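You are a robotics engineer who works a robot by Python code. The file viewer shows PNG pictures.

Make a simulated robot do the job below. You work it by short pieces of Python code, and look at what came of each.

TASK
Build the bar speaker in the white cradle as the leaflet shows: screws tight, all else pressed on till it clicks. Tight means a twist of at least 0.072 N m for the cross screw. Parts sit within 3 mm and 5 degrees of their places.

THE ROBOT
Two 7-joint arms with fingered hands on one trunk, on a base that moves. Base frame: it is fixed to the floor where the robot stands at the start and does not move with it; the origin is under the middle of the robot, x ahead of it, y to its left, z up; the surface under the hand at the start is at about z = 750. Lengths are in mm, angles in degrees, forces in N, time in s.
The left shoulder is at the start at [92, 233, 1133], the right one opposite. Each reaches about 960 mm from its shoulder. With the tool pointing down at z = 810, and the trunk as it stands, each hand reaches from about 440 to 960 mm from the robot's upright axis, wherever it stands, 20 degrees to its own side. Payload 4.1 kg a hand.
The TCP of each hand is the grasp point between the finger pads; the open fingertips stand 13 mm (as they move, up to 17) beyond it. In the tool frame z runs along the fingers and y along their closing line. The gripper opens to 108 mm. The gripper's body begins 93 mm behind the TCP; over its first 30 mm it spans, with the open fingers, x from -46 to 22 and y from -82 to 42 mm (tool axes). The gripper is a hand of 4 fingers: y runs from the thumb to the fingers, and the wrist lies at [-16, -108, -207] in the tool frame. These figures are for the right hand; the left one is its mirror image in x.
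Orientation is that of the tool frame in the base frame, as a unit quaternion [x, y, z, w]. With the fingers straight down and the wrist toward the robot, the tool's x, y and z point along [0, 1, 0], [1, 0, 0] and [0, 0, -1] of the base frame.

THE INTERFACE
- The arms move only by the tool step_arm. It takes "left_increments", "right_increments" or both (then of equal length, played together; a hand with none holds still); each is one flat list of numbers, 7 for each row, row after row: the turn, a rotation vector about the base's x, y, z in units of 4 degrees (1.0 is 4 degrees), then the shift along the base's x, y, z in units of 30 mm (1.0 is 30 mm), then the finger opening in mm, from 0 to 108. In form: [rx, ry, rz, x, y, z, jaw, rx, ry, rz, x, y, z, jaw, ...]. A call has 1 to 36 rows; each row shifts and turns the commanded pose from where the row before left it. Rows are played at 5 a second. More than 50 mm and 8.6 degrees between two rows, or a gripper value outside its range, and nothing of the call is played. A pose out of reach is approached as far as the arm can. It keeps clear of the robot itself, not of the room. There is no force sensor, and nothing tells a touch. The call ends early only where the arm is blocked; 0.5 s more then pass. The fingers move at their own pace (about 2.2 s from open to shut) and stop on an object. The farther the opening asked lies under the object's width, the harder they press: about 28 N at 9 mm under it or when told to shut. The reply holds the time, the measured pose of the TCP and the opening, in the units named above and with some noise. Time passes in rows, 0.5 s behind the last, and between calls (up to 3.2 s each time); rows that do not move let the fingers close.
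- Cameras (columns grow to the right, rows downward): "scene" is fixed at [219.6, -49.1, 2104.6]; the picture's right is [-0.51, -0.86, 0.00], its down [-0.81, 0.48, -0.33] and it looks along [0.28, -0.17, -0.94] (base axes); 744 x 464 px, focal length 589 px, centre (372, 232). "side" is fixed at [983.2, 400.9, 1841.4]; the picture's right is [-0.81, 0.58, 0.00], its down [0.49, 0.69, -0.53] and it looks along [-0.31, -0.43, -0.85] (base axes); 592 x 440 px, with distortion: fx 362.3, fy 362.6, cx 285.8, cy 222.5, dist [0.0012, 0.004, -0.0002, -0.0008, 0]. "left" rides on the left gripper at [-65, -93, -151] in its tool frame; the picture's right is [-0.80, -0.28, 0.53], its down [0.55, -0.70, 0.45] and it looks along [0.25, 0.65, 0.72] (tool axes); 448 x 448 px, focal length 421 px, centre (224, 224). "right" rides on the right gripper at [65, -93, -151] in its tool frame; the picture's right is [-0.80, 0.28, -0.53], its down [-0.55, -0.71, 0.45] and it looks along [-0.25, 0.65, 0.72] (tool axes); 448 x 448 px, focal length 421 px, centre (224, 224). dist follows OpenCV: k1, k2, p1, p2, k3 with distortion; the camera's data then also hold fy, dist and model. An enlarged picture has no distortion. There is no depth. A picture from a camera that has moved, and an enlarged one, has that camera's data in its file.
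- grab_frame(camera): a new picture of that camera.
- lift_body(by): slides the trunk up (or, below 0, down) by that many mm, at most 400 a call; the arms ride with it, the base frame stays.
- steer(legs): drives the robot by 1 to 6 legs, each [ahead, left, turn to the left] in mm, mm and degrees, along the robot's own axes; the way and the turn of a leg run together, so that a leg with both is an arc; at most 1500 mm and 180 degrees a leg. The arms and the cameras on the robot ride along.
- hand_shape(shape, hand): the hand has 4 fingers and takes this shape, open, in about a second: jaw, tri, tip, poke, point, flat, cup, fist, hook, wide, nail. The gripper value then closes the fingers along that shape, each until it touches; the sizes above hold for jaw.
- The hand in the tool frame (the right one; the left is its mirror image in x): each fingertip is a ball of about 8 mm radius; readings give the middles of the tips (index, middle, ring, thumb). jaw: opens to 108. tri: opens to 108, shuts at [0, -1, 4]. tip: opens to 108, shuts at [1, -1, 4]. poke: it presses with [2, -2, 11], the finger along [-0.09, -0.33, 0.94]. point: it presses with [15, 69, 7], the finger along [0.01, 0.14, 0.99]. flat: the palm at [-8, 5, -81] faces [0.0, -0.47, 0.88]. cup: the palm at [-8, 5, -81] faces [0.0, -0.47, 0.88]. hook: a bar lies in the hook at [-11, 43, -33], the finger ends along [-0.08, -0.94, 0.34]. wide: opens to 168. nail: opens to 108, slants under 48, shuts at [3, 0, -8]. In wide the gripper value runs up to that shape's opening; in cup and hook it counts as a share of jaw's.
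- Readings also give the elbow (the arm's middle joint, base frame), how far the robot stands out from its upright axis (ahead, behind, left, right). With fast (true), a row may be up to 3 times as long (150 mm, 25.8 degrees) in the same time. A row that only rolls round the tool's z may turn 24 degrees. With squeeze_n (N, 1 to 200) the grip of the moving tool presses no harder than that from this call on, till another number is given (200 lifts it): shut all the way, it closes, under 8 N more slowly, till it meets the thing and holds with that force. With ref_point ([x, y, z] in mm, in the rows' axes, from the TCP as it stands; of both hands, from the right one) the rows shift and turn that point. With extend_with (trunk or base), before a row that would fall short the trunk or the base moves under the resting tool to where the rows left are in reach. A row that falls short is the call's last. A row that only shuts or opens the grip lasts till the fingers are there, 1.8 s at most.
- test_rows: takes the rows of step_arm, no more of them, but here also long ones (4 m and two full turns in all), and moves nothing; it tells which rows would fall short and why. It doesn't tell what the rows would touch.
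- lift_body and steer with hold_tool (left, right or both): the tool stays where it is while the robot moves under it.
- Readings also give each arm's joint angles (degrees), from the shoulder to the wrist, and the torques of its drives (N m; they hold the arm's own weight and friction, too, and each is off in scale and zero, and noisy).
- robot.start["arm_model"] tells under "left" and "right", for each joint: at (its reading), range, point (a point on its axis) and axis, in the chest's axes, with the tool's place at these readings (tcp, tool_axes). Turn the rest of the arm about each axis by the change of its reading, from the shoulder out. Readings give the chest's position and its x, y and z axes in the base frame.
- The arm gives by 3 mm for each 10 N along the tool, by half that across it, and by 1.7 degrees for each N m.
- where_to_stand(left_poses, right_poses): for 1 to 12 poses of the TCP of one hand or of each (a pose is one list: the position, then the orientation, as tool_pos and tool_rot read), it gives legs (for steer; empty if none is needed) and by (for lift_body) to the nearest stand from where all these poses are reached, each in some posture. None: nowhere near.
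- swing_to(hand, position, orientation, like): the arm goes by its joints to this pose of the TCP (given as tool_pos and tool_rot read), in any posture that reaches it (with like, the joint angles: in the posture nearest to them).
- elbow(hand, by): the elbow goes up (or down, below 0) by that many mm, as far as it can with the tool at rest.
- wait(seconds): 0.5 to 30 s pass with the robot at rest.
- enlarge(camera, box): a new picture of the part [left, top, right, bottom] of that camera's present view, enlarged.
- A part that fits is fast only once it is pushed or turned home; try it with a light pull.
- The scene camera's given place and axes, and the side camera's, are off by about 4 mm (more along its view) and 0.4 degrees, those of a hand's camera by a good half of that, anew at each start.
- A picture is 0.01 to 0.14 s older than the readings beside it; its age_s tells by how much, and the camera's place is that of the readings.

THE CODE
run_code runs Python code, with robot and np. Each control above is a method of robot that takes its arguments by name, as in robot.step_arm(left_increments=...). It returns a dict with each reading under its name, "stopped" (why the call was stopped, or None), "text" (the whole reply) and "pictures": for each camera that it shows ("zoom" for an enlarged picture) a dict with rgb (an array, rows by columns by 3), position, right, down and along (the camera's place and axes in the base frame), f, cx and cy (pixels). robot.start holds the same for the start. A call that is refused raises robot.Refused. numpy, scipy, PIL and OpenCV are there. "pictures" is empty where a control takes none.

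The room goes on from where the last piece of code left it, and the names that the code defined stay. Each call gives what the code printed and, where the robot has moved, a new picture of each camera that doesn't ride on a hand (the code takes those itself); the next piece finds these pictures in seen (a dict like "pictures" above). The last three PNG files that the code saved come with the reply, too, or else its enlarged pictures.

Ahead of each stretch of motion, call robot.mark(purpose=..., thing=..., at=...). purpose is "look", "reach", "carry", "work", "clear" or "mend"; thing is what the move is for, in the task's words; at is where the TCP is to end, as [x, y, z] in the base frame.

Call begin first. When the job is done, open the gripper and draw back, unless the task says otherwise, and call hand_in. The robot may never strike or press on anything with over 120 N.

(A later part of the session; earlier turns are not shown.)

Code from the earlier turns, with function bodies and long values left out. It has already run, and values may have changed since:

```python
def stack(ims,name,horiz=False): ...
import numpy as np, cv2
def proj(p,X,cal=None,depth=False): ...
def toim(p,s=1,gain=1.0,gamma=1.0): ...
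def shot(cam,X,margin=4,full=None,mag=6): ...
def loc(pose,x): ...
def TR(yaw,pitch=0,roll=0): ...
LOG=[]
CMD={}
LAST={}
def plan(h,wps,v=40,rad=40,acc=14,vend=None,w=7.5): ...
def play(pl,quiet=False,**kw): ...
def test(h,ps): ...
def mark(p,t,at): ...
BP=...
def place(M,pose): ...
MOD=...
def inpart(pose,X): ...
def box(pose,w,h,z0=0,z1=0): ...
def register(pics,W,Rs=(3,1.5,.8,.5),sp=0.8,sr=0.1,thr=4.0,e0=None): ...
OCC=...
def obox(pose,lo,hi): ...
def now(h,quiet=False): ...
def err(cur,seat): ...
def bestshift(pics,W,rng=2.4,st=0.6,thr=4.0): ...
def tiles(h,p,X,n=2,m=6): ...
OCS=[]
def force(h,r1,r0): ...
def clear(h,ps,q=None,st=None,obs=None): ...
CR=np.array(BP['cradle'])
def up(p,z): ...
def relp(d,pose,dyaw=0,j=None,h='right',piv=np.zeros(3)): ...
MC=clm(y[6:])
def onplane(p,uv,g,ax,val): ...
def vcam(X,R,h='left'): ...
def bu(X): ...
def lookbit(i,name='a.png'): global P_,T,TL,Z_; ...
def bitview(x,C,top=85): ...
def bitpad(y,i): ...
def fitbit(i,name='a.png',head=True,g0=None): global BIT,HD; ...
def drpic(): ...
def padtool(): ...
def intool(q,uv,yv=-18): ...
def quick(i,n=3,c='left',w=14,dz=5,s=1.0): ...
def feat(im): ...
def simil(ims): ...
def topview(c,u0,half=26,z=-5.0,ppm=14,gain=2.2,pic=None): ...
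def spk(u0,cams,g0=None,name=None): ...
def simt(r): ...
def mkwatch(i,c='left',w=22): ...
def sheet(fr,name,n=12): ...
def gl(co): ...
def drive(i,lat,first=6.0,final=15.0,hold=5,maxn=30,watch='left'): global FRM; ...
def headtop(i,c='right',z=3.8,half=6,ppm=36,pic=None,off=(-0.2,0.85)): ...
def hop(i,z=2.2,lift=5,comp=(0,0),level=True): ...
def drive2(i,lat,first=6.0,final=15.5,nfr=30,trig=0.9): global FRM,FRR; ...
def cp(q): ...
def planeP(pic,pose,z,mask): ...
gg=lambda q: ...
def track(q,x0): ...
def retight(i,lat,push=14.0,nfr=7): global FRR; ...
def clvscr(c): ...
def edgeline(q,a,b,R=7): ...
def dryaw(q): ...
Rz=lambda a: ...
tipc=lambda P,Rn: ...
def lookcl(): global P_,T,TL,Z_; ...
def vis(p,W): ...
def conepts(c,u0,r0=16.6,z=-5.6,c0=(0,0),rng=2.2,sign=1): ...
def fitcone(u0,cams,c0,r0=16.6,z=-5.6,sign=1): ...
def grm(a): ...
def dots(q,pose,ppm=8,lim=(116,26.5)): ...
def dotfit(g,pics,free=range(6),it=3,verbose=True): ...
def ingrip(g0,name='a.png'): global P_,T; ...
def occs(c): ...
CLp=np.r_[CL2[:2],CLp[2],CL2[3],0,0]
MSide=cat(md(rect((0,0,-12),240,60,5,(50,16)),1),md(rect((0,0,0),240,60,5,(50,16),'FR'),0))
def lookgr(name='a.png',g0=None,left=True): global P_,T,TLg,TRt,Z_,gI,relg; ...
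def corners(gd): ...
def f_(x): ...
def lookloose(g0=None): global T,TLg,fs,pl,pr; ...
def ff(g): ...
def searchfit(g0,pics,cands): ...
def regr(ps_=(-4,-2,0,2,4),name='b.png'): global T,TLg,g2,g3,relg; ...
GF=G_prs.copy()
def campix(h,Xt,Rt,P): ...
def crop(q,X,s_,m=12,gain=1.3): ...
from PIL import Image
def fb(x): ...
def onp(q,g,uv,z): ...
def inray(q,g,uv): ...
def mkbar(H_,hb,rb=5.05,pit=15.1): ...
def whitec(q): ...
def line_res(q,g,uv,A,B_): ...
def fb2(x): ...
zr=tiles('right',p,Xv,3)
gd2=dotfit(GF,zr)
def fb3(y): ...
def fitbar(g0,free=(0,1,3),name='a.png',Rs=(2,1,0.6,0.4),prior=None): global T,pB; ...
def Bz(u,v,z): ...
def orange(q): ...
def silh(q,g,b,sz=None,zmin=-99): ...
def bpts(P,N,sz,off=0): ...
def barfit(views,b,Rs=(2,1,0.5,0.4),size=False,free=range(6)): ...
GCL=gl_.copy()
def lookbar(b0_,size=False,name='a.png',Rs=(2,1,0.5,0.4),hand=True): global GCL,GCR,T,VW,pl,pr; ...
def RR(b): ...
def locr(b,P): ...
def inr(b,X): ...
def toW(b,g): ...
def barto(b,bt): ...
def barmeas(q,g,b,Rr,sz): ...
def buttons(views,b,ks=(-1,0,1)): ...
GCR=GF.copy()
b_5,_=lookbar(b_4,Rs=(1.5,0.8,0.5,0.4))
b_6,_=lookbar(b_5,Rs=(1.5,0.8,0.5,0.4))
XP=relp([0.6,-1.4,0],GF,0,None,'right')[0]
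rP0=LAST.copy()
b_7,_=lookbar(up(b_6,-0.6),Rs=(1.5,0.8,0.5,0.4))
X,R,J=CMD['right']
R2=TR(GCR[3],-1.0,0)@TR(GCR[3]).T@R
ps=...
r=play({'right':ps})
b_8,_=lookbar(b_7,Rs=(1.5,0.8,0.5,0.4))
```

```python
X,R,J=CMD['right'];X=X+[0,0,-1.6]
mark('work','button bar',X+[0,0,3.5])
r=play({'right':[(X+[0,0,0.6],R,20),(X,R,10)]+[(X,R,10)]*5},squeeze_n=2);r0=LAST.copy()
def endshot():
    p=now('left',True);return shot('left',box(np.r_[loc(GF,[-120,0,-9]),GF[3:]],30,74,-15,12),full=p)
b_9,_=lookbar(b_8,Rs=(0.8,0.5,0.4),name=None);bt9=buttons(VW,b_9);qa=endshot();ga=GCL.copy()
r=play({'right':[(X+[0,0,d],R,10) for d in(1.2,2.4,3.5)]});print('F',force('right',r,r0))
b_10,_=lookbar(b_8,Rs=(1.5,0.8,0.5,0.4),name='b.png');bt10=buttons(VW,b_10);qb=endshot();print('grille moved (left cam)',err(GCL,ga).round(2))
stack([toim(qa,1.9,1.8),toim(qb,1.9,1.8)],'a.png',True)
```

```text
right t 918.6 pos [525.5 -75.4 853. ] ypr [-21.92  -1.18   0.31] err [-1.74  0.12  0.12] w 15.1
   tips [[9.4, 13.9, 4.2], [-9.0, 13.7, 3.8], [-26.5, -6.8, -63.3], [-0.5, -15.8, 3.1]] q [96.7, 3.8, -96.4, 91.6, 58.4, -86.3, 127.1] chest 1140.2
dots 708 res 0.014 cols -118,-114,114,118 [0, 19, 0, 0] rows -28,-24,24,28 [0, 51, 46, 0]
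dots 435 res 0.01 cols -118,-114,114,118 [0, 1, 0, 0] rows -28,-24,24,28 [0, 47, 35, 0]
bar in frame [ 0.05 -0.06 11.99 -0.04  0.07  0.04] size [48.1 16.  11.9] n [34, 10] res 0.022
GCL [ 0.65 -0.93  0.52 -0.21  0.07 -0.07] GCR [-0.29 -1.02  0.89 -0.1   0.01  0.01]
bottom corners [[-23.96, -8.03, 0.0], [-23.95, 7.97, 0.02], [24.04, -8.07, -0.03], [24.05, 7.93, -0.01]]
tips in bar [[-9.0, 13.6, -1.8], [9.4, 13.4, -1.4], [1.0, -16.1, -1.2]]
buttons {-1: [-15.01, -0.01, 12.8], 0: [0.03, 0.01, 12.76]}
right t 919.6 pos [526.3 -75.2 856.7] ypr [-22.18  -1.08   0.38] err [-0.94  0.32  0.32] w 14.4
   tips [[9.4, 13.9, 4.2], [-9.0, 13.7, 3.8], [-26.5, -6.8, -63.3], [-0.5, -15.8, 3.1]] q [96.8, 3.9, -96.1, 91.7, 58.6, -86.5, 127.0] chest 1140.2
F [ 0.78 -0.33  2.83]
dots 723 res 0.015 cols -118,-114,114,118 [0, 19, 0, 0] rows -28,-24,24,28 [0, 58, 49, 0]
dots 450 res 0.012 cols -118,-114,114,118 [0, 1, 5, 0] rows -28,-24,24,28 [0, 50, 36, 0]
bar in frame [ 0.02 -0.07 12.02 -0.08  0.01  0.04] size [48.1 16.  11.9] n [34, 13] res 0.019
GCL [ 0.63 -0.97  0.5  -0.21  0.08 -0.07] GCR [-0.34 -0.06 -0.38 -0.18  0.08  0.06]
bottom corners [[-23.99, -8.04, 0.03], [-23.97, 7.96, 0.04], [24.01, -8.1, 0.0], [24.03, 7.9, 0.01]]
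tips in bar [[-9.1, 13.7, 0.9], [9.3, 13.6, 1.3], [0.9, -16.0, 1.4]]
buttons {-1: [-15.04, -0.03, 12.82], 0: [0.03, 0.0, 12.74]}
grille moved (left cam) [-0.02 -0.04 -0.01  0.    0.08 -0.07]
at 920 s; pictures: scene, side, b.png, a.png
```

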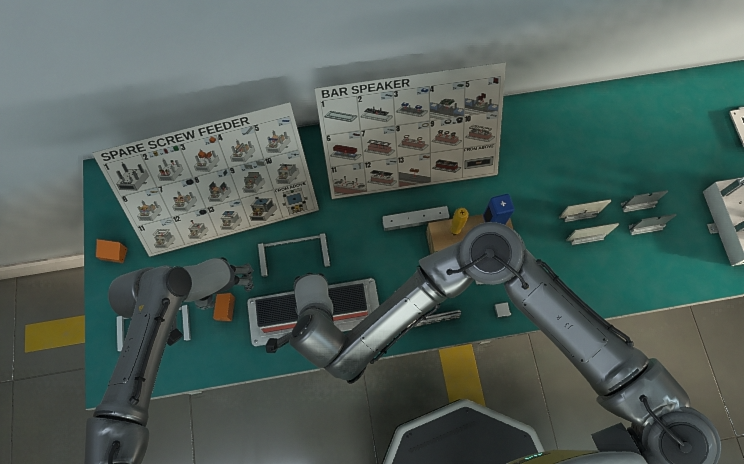

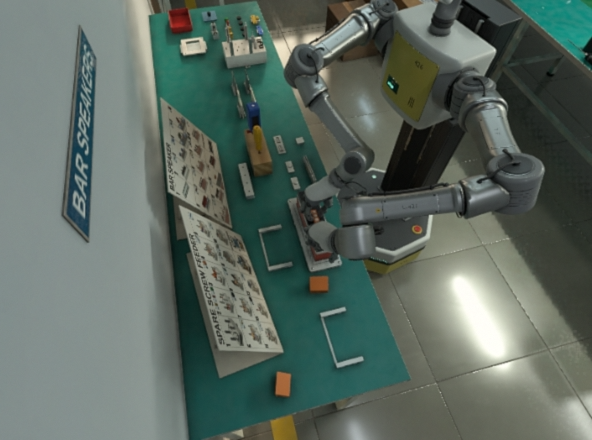

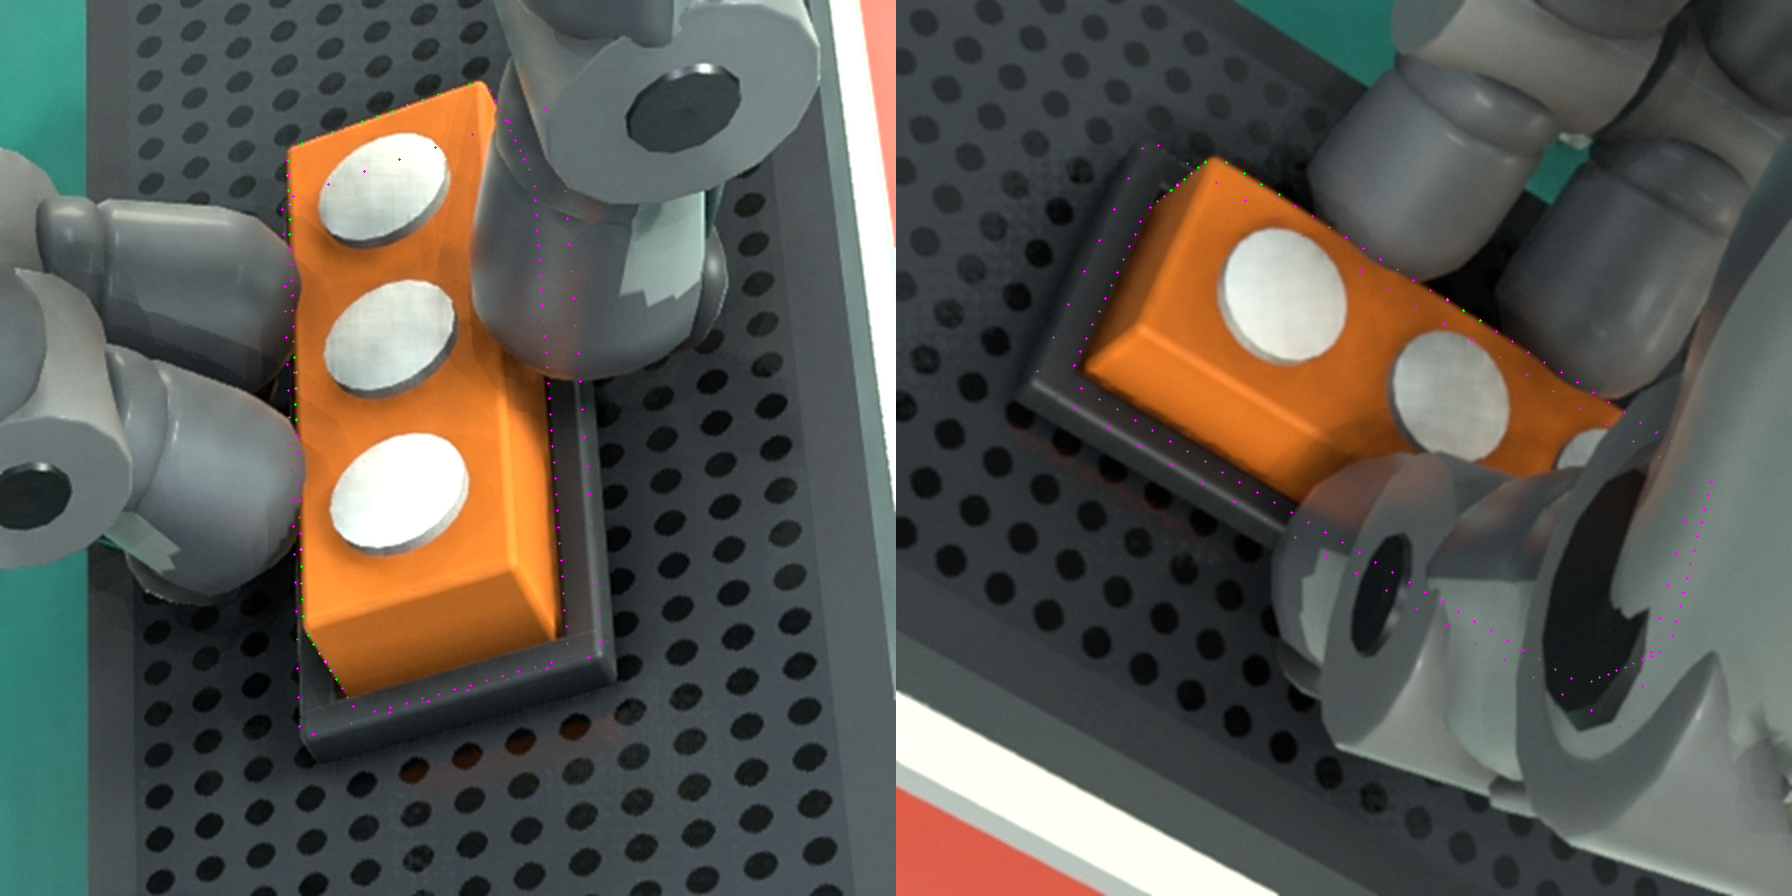

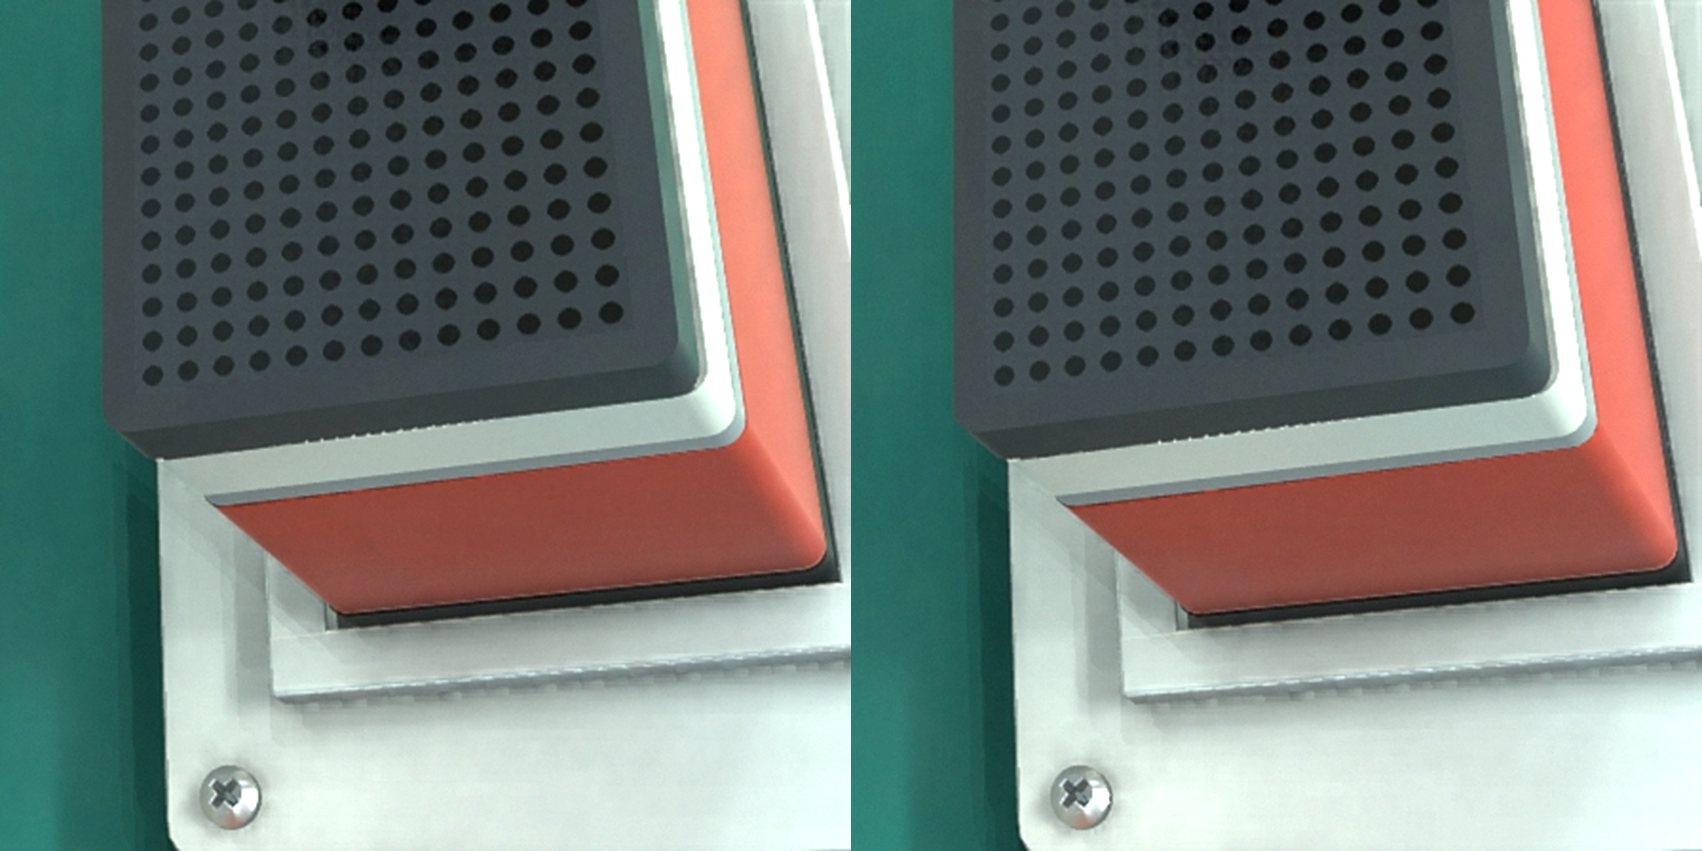

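```python
print(len(zr),[ (q['rgb'].shape,round(q['f'])) for q in zr])
# rectify the front face (plane v=-30 of the grille) from the low-angle tiles taken at the bar pick
def rectify(pics,g,us,zs,v):
    U_,Z_2=np.meshgrid(us,zs);W=loc(g,np.c_[U_.ravel(),np.full(U_.size,v),Z_2.ravel()]);out=np.zeros((*U_.shape,3),np.float32);got=np.zeros(U_.shape,bool)
    for q in pics:
        uv=proj(q,W).reshape(*U_.shape,2).astype(np.float32)-0.5;hh,ww=q['rgb'].shape[:2];ok=(uv[...,0]>1)&(uv[...,0]<ww-2)&(uv[...,1]>1)&(uv[...,1]<hh-2)&~got
        im=cv2.remap(q['rgb'].astype(np.float32),uv[...,0],uv[...,1],cv2.INTER_CUBIC);out[ok]=im[ok];got|=ok
    return out
us=np.arange(55,125,0.05);zs=np.arange(3,-27,-0.05)
im=rectify(zr,gd2,us,zs,-30);Image.fromarray(np.clip((im.clip(0)/255)**0.6*290,0,255).astype(np.uint8)).save('a.png')
pf=im[:,(us>95)&(us<112)].mean(1);d=np.abs(np.gradient(pf,axis=0)).sum(1)
from scipy.signal import find_peaks
print([(round(zs[i],2),round(float(d[i]),1)) for i in find_peaks(d,height=0.6,distance=6)[0]])
Lt={round(e['t'],1):e for e in LOG[-70:]}
for a,b in[(835.2,882.0),(835.2,846.2),(869.9,871.5),(864.7,863.4),(853.6,852.5),(831.8,830.7),(885.1,884.0),(868.7,875.1),(834.3,875.1),(835.2,875.1)]:
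    try:print(a,b,force('left',Lt[a],Lt[b]).round(1),(np.array(Lt[a]['left_joint torques'])-Lt[b]['left_joint torques']).round(2))
    except Exception as e:print(a,b,e)
```

```text
9 [((448, 448, 3), 1586), ((448, 448, 3), 1573), ((448, 448, 3), 1586), ((448, 448, 3), 1573), ((448, 448, 3), 1573), ((448, 448, 3), 1573), ((448, 448, 3), 1586), ((448, 448, 3), 1573), ((448, 448, 3), 1586)]
[(np.float64(2.6), 2.0), (np.float64(2.1), 7.7), (np.float64(-0.25), 7.2), (np.float64(-8.9), 2.0), (np.float64(-9.2), 41.1), (np.float64(-9.55), 1.3), (np.float64(-10.05), 0.9), (np.float64(-10.5), 0.9), (np.float64(-20.65), 1.1), (np.float64(-21.05), 19.3), (np.float64(-21.4), 1.1), (np.float64(-25.75), 16.4)]
835.2 882.0 [-0.3 -1.1  1.2] [ 1.03 -0.16 -0.46  0.44 -0.06 -0.1   0.11]
835.2 846.2 [-0.1  1.  -0.2] [ 0.42  0.61  0.23 -0.56 -0.04  0.05  0.05]
869.9 871.5 [ 0.8  4.2 -3.3] [-1.02 -1.14 -0.14 -0.84 -0.28  0.03  0.06]
864.7 863.4 [0.9 0.3 0.6] [ 0.69 -0.76  0.29  0.48 -0.16  0.18 -0.06]
853.6 852.5 [ 0.2  2.7 -2.9] [ 0.31  0.11 -0.87 -1.2   0.08  0.05  0.02]
831.8 830.7 [ 0.3 -1.1  0.4] [ 0.23  0.11 -0.47  0.42  0.02  0.13 -0.18]
885.1 884.0 [-0.7 -3.9  3.5] [ 1.12  1.12 -0.47  1.03  0.    0.   -0.03]
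868.7 875.1 [-0.4  1.8 -1. ] [ 0.46 -0.07 -0.52 -0.67 -0.16 -0.15  0.01]
834.3 875.1 [-0.4  2.5 -1.6] [-0.12  0.18  0.04 -1.07 -0.1  -0.13  0.03]
835.2 875.1 [-0.9 -0.   0.5] [ 1.48  0.98 -0.44 -0.62  0.05 -0.13  0.06]
at 920 s; pictures: a.png
```

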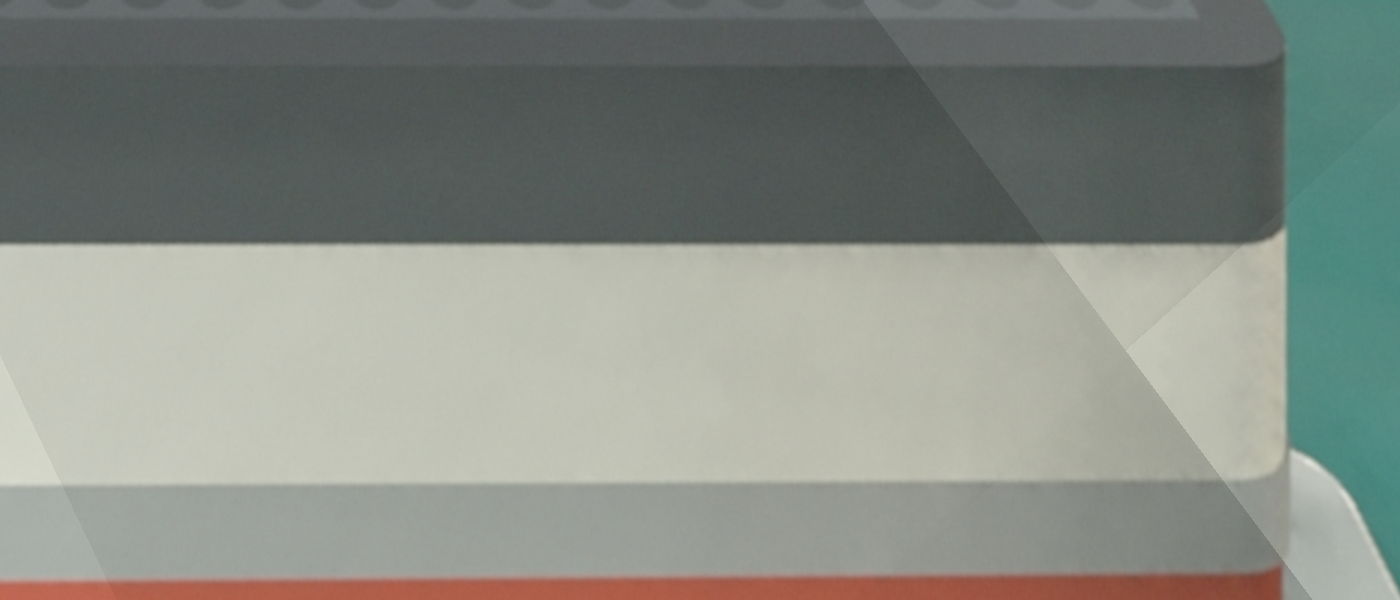

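```python
print('MSide z',np.unique(MSide[:,2].round(2)),'MC z',np.unique(MC[:,2].round(2)))
print({k:np.unique(np.asarray(v)[:,2].round(1)).tolist()[:8] for k,v in MOD.items()})
print('CR',CR,'CLp',CLp,'BP',BP if 'BP' in globals() else None)
print(MSide[np.abs(MSide[:,3])>0.5][:, :3][::10].round(2))
```

```text
MSide z [-12.   0.] MC z [-12.28  -4.09   0.  ]
{'back': [-8.0, 0.0, 42.0], 'grille': [-9.0, 0.0], 'bar': [-22.0, 0.0], 'clamp': [-12.0, 0.0], 'baffle': [-5.0, 0.0], 'cradle': [-16.1, -4.1, 0.0], 'housing': [-42.0, 0.0], 'backtop': [0.0, 42.0], 'bat': [0.0], 'rim': [-16.1, -4.1, 0.0], 'posts': [0.0, 42.0], 'pcb': [-2.0, 0.0, 6.1], 'backall': [42.0], 'holder': [-3.0, 0.0, 5.5], 'card': [0.0, 0.6, 1.9, 3.2, 4.6, 5.9, 6.5, 7.2], 'posts2': [0.0, 42.0]}
CR [526.82 -75.6  766.38 -21.38   0.     0.  ] CLp [526.35 -75.49 830.13 -21.86   0.     0.  ] BP {'back': array([758.61, 161.24, 758.31, -21.37,   0.  ,   0.  ]), 'cradle': array([526.82, -75.6 , 766.38, -21.38,   0.  ,   0.  ]), 'baffle': array([ 225.34, -666.79,  759.14,  -28.02,    0.  ,    0.  ]), 'clamp': array([ 617.52, -892.67,  761.61,  -21.5 ,    0.  ,    0.  ]), 'housing': array([ 484.42, -791.3 ,  790.98,  -33.95,    0.  ,    0.  ]), 'bar': array([ 598.8 , -398.68,  772.41,  -21.41,    0.  ,    0.  ]), 'grille': array([ 672.93, -100.39,  771.03,  -21.38,    0.  ,    0.  ]), 'back2': array([758.22, 162.79, 758.38, -21.58,   0.  ,   0.  ]), 'back3': array([754.7 , 165.68, 758.2 , -21.96,   0.  ,   0.  ]), 'back4': array([750.72, 133.07, 758.15, -20.58,   0.  ,   0.  ]), 'bat1': array([ 536.08, -307.51,  769.26, -101.35,    0.  ,    0.  ]), 'bat2': array([1008.87,  218.48,  769.53,  -91.18,    0.  ,    0.  ]), 'bat1b': array([ 593.68, -257.75,  775.68, -104.43,    0.  ,    0.  ]), 'backc': array([526.11, -75.81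, 770.47, -21.39,   0.  ,   0.  ]), 'pcb': array([ 305.09, -449.96,  764.11,  -21.38,    0.  ,    0.  ]), 'pcb2': array([ 311.58, -448.28,  764.1 ,  -14.3 ,    0.  ,    0.  ]), 'pcbc': array([526.11, -75.81, 778.07, -21.39,   0.  ,   0.  ]), 'holder': array([ 382.14, -485.7 ,  753.88,  -21.39,    0.  ,    0.  ])}
[[-115.    -30.    -12.  ]
 [ -68.06  -30.    -12.  ]
 [ -21.12  -30.    -12.  ]
 [  25.82  -30.    -12.  ]
 [  72.76  -30.    -12.  ]
 [ 115.     30.    -12.  ]
 [  68.06   30.    -12.  ]
 [  21.12   30.    -12.  ]
 [ -25.82   30.    -12.  ]
 [ -72.76   30.    -12.  ]
 [-115.    -30.      0.  ]
 [ -68.06  -30.      0.  ]
 [ -21.12  -30.      0.  ]
 [  25.82  -30.      0.  ]
 [  72.76  -30.      0.  ]]
at 920 s; pictures: none, as the robot has not moved
```

```python
X,R,J=CMD['right'];XL,RL,JL=CMD['left']
XE=Bz(40,500,950)
CMD['right']=(X,R,24.)
pR=[(X,R,24.)]+plan('right',[(X+[0,0,45],R,45),(XE,TR(20),70)],v=32,rad=35,acc=8)
CMD['right']=(X,R,J)
pL=plan('left',[(XL+Bz(-45,-15,0)-Bz(0,0,0)+[0,0,35],RL,JL)],v=8,rad=10,acc=3)
n=max(len(pR),len(pL));pL+= [pL[-1]]*(n-len(pL));pR+=[pR[-1]]*(n-len(pR))
t1,t2=test('right',pR),test('left',pL);print(n,t1,t2);print(clear('right',pR))
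print([bu(p[0]).round(0).tolist() for p in pR])
if all('every row is in reach' in str(t) for t in(t1,t2)):
    mark('clear','button bar',XE);r=play({'right':pR,'left':pL},squeeze_n=200)
    fs=[shot('scene',box(GF,320,130,-90,20)),shot('side',box(GF,320,130,-90,20))]
    stack([toim(fs[0],1.3,1.4),toim(fs[1],1.45,1.4)],'a.png',True)
    pl=now('left',True);pr=now('right',True);stack([toim(pl,2,1.5),toim(pr,2,1.5)],'b.png',True)
```

```text
13 every row is in reach
right fingertips at the last pose, as now bent (base frame): [[460.0, -206.0, 946.0], [466.0, -223.0, 946.0], [452.0, -247.0, 1013.0], [435.0, -225.0, 947.0]] every row is in reach
left fingertips at the last pose, as now bent (base frame): [[606.0, 70.0, 956.0], [625.0, 71.0, 956.0], [640.0, 120.0, 1020.0], [616.0, 151.0, 957.0]]
clear {'yellow': (171, 5, 12), 'blue': (195, 0, 0), 'leaf1': (220, 5, 0), 'leaf2': (259, 5, 0)} q [ 94.  41. -91. 131.  48. -69.  93.] err 0.0 margin 13 elbow [ 327. -606. 1224.]
[ 93.9   40.71 -91.25 131.12  48.35 -68.92  93.26]
[[-122.0, 518.0, 856.0], [-122.0, 518.0, 864.0], [-122.0, 518.0, 878.0], [-116.0, 518.0, 898.0], [-100.0, 516.0, 908.0], [-78.0, 513.0, 915.0], [-56.0, 511.0, 921.0], [-34.0, 508.0, 928.0], [-12.0, 506.0, 934.0], [8.0, 504.0, 941.0], [24.0, 502.0, 945.0], [35.0, 501.0, 948.0], [40.0, 500.0, 950.0]]
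right t 922.7 pos [ 450.3 -219.4  950.4] ypr [19.63 -0.23 -0.12] err [-0.68  0.19  0.4 ] w 69.0
   tips [[9.3, 42.2, 5.2], [-9.0, 42.6, 3.6], [-26.7, -8.3, -60.1], [-4.7, -42.9, 3.0]] q [98.0, 40.9, -95.0, 131.6, 48.0, -66.6, 96.5] chest 1137.7
left t 922.7 pos [614.4 110.1 959.7] ypr [-87.02   0.12  -0.34] err [ 0.05  0.14 -0.43] w 66.5
   tips [[-10.0, 39.8, 3.7], [8.7, 40.1, 4.3], [27.1, -7.4, -60.2], [3.1, -40.7, 2.7]] q [88.2, 81.2, -91.3, 85.9, 140.1, -63.7, -68.6] chest 1137.7
at 923 s; pictures: scene, side, a.png, b.png
```

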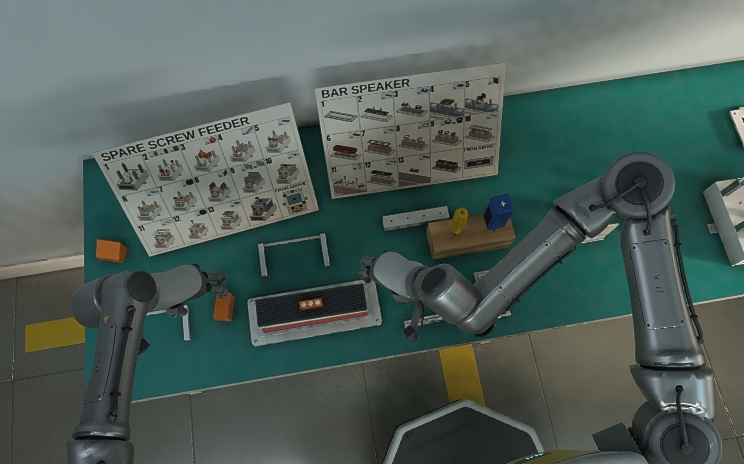

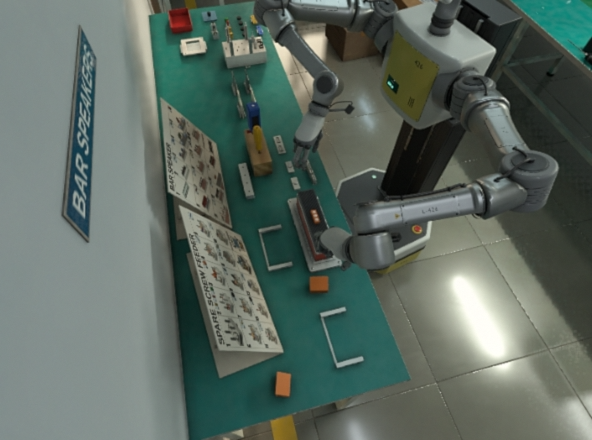

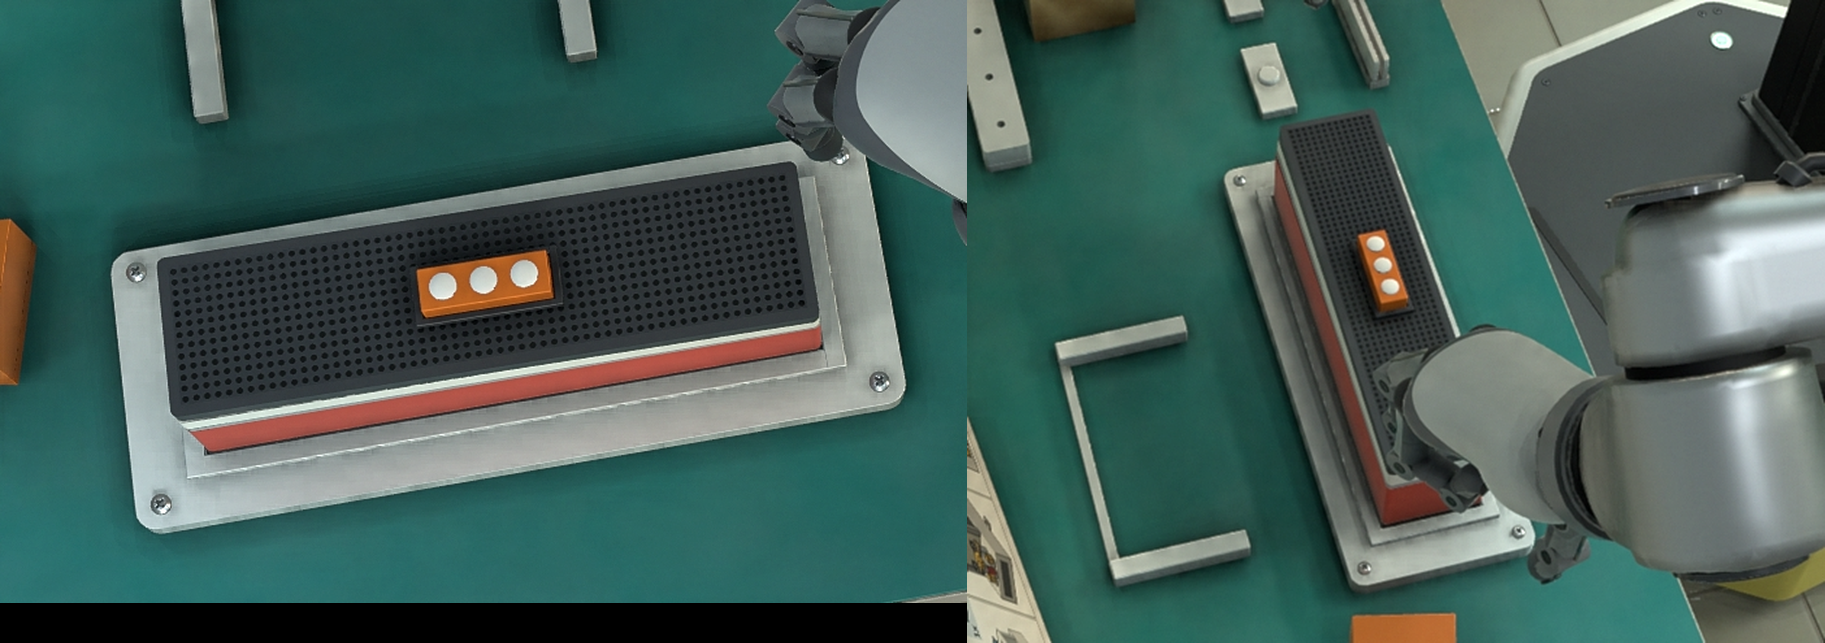

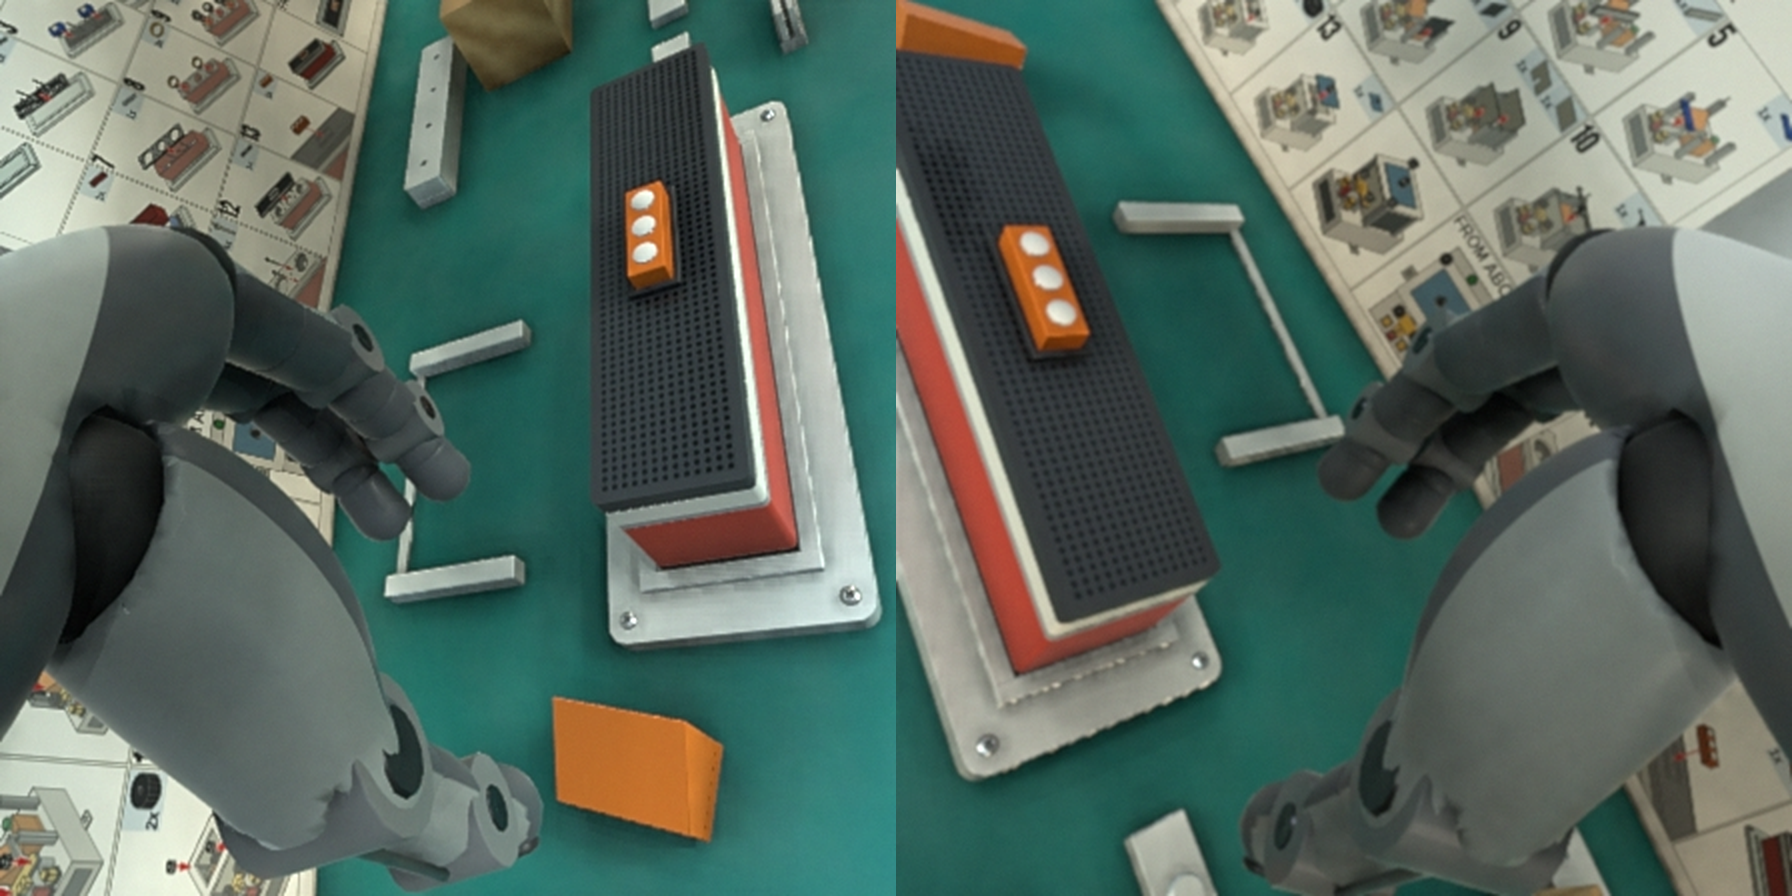

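```python
S0=robot.start['pictures'];sc=robot.grab_frame(camera='scene')['pictures']['scene'];sd=robot.grab_frame(camera='side')['pictures']['side']
def im_(q,s_):return Image.fromarray(np.asarray(q['rgb']).astype(np.uint8)).resize((int(q['rgb'].shape[1]*s_),int(q['rgb'].shape[0]*s_)),Image.BICUBIC)
stack([im_(S0['scene'],1.25),im_(sc,1.25)],'a.png',True);stack([im_(S0['side'],1.5),im_(sd,1.5)],'b.png',True)
zl=tiles('left',pl,np.vstack([box(CR,305,115,-16,0),box(GF,245,66,-9,5)]),3);pics=zl+[pl]
OCS[:]=occs('left');OCC[:]=[obox(CLp,(-125,-35,-62),(125,35,32))];Wr=place(MOD['cradle'],CR)
e=register(pics,Wr,e0=bestshift(pics,Wr,rng=2.4,st=0.6),Rs=(1.0,0.6,0.4),sp=3,sr=0.1);OCC[:]=[]
gF=dotfit(GF,zl);OCS[:]=[]
print('grille vs cradle centre',inpart(CR,gF[:3]).round(2),'yaw',round(gF[3]-CR[3],2),'tilt',gF[4:].round(2))
```

```text
reg [-0.01  0.01  0.11  0.39  0.67  0.32] 65 / 65
dots 687 res 0.019 cols -118,-114,114,118 [0, 20, 0, 0] rows -28,-24,24,28 [0, 86, 32, 0]
grille vs cradle centre [-0.16 -1.09 72.96] yaw -0.78 tilt [ 0.07 -0.18]
at 923 s; pictures: a.png, b.png
```

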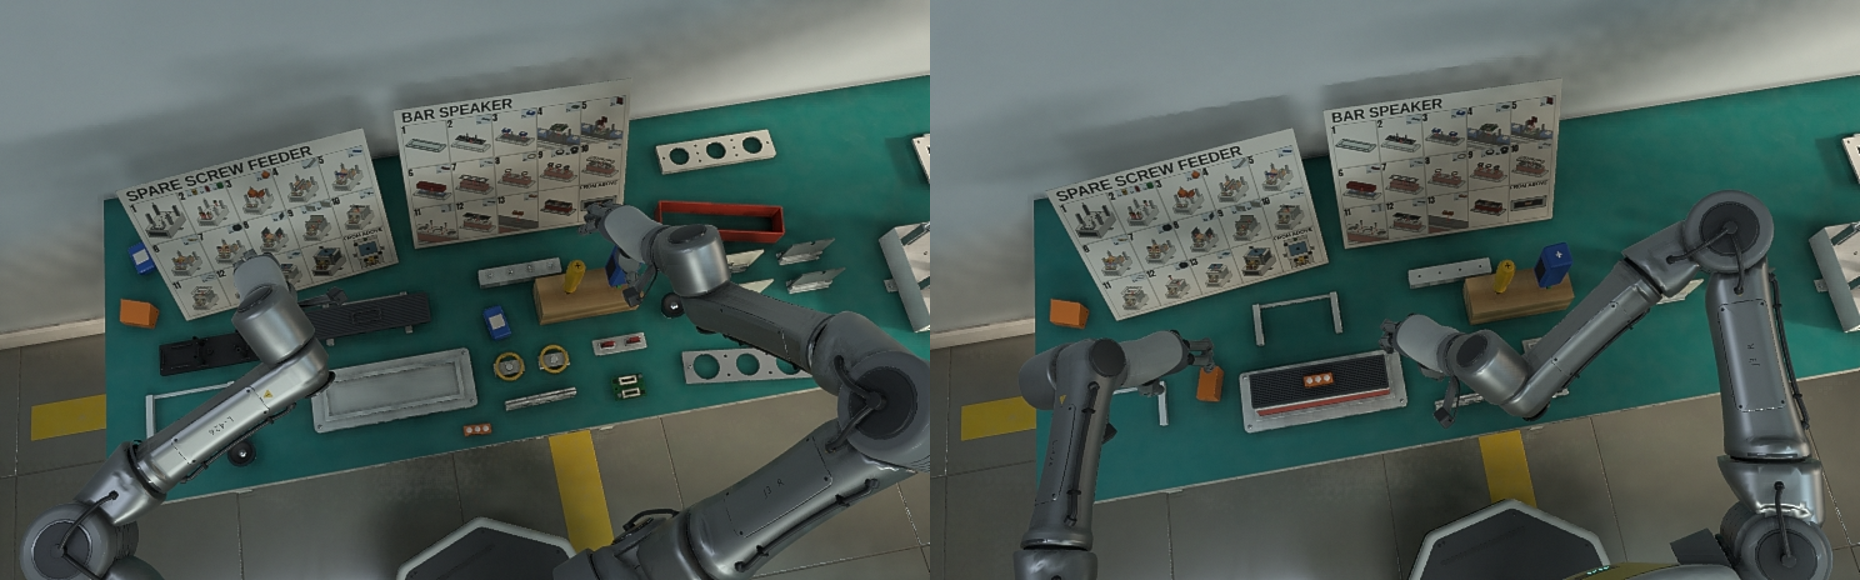

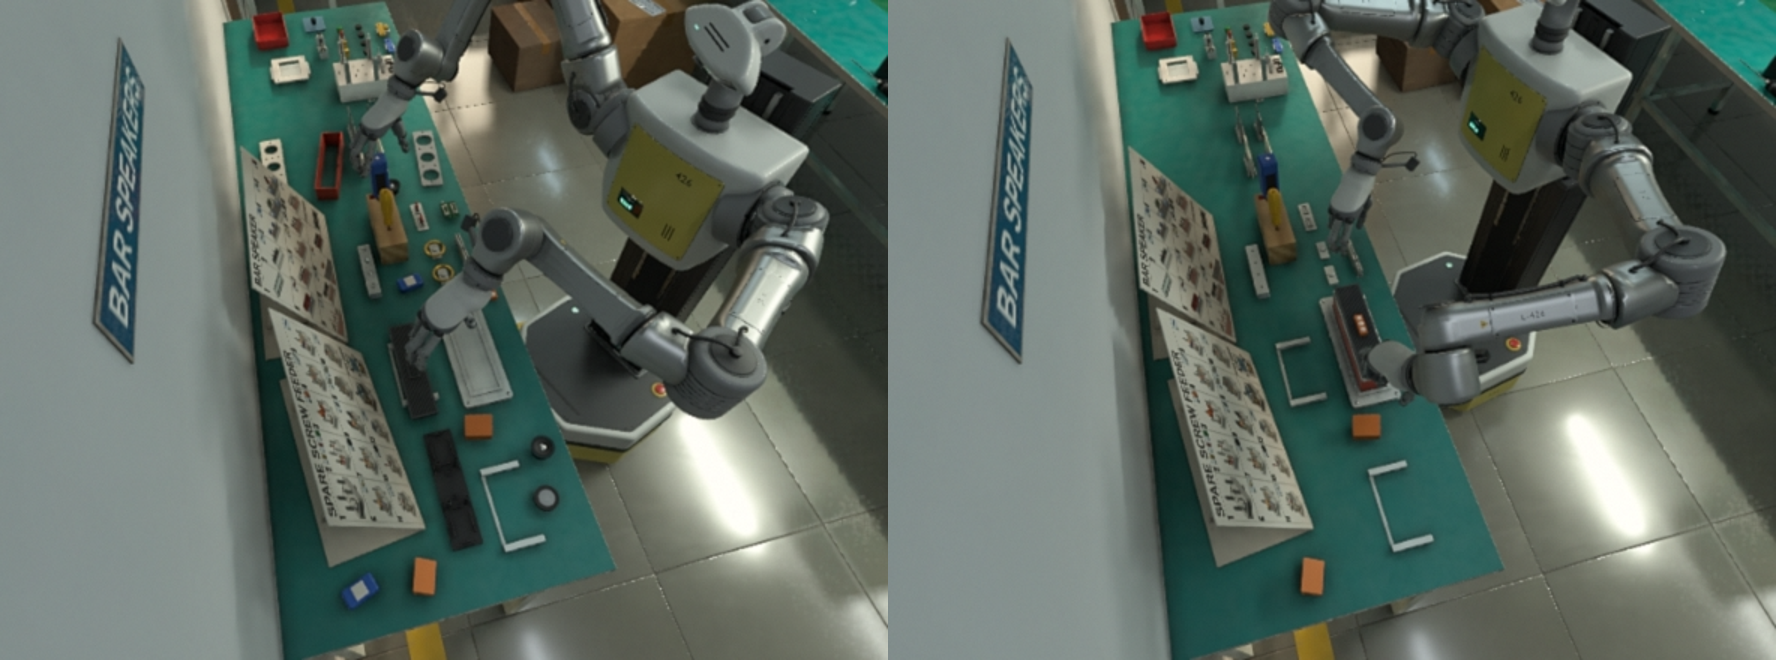

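Request:
hand_in()

```text
Handed in.
```

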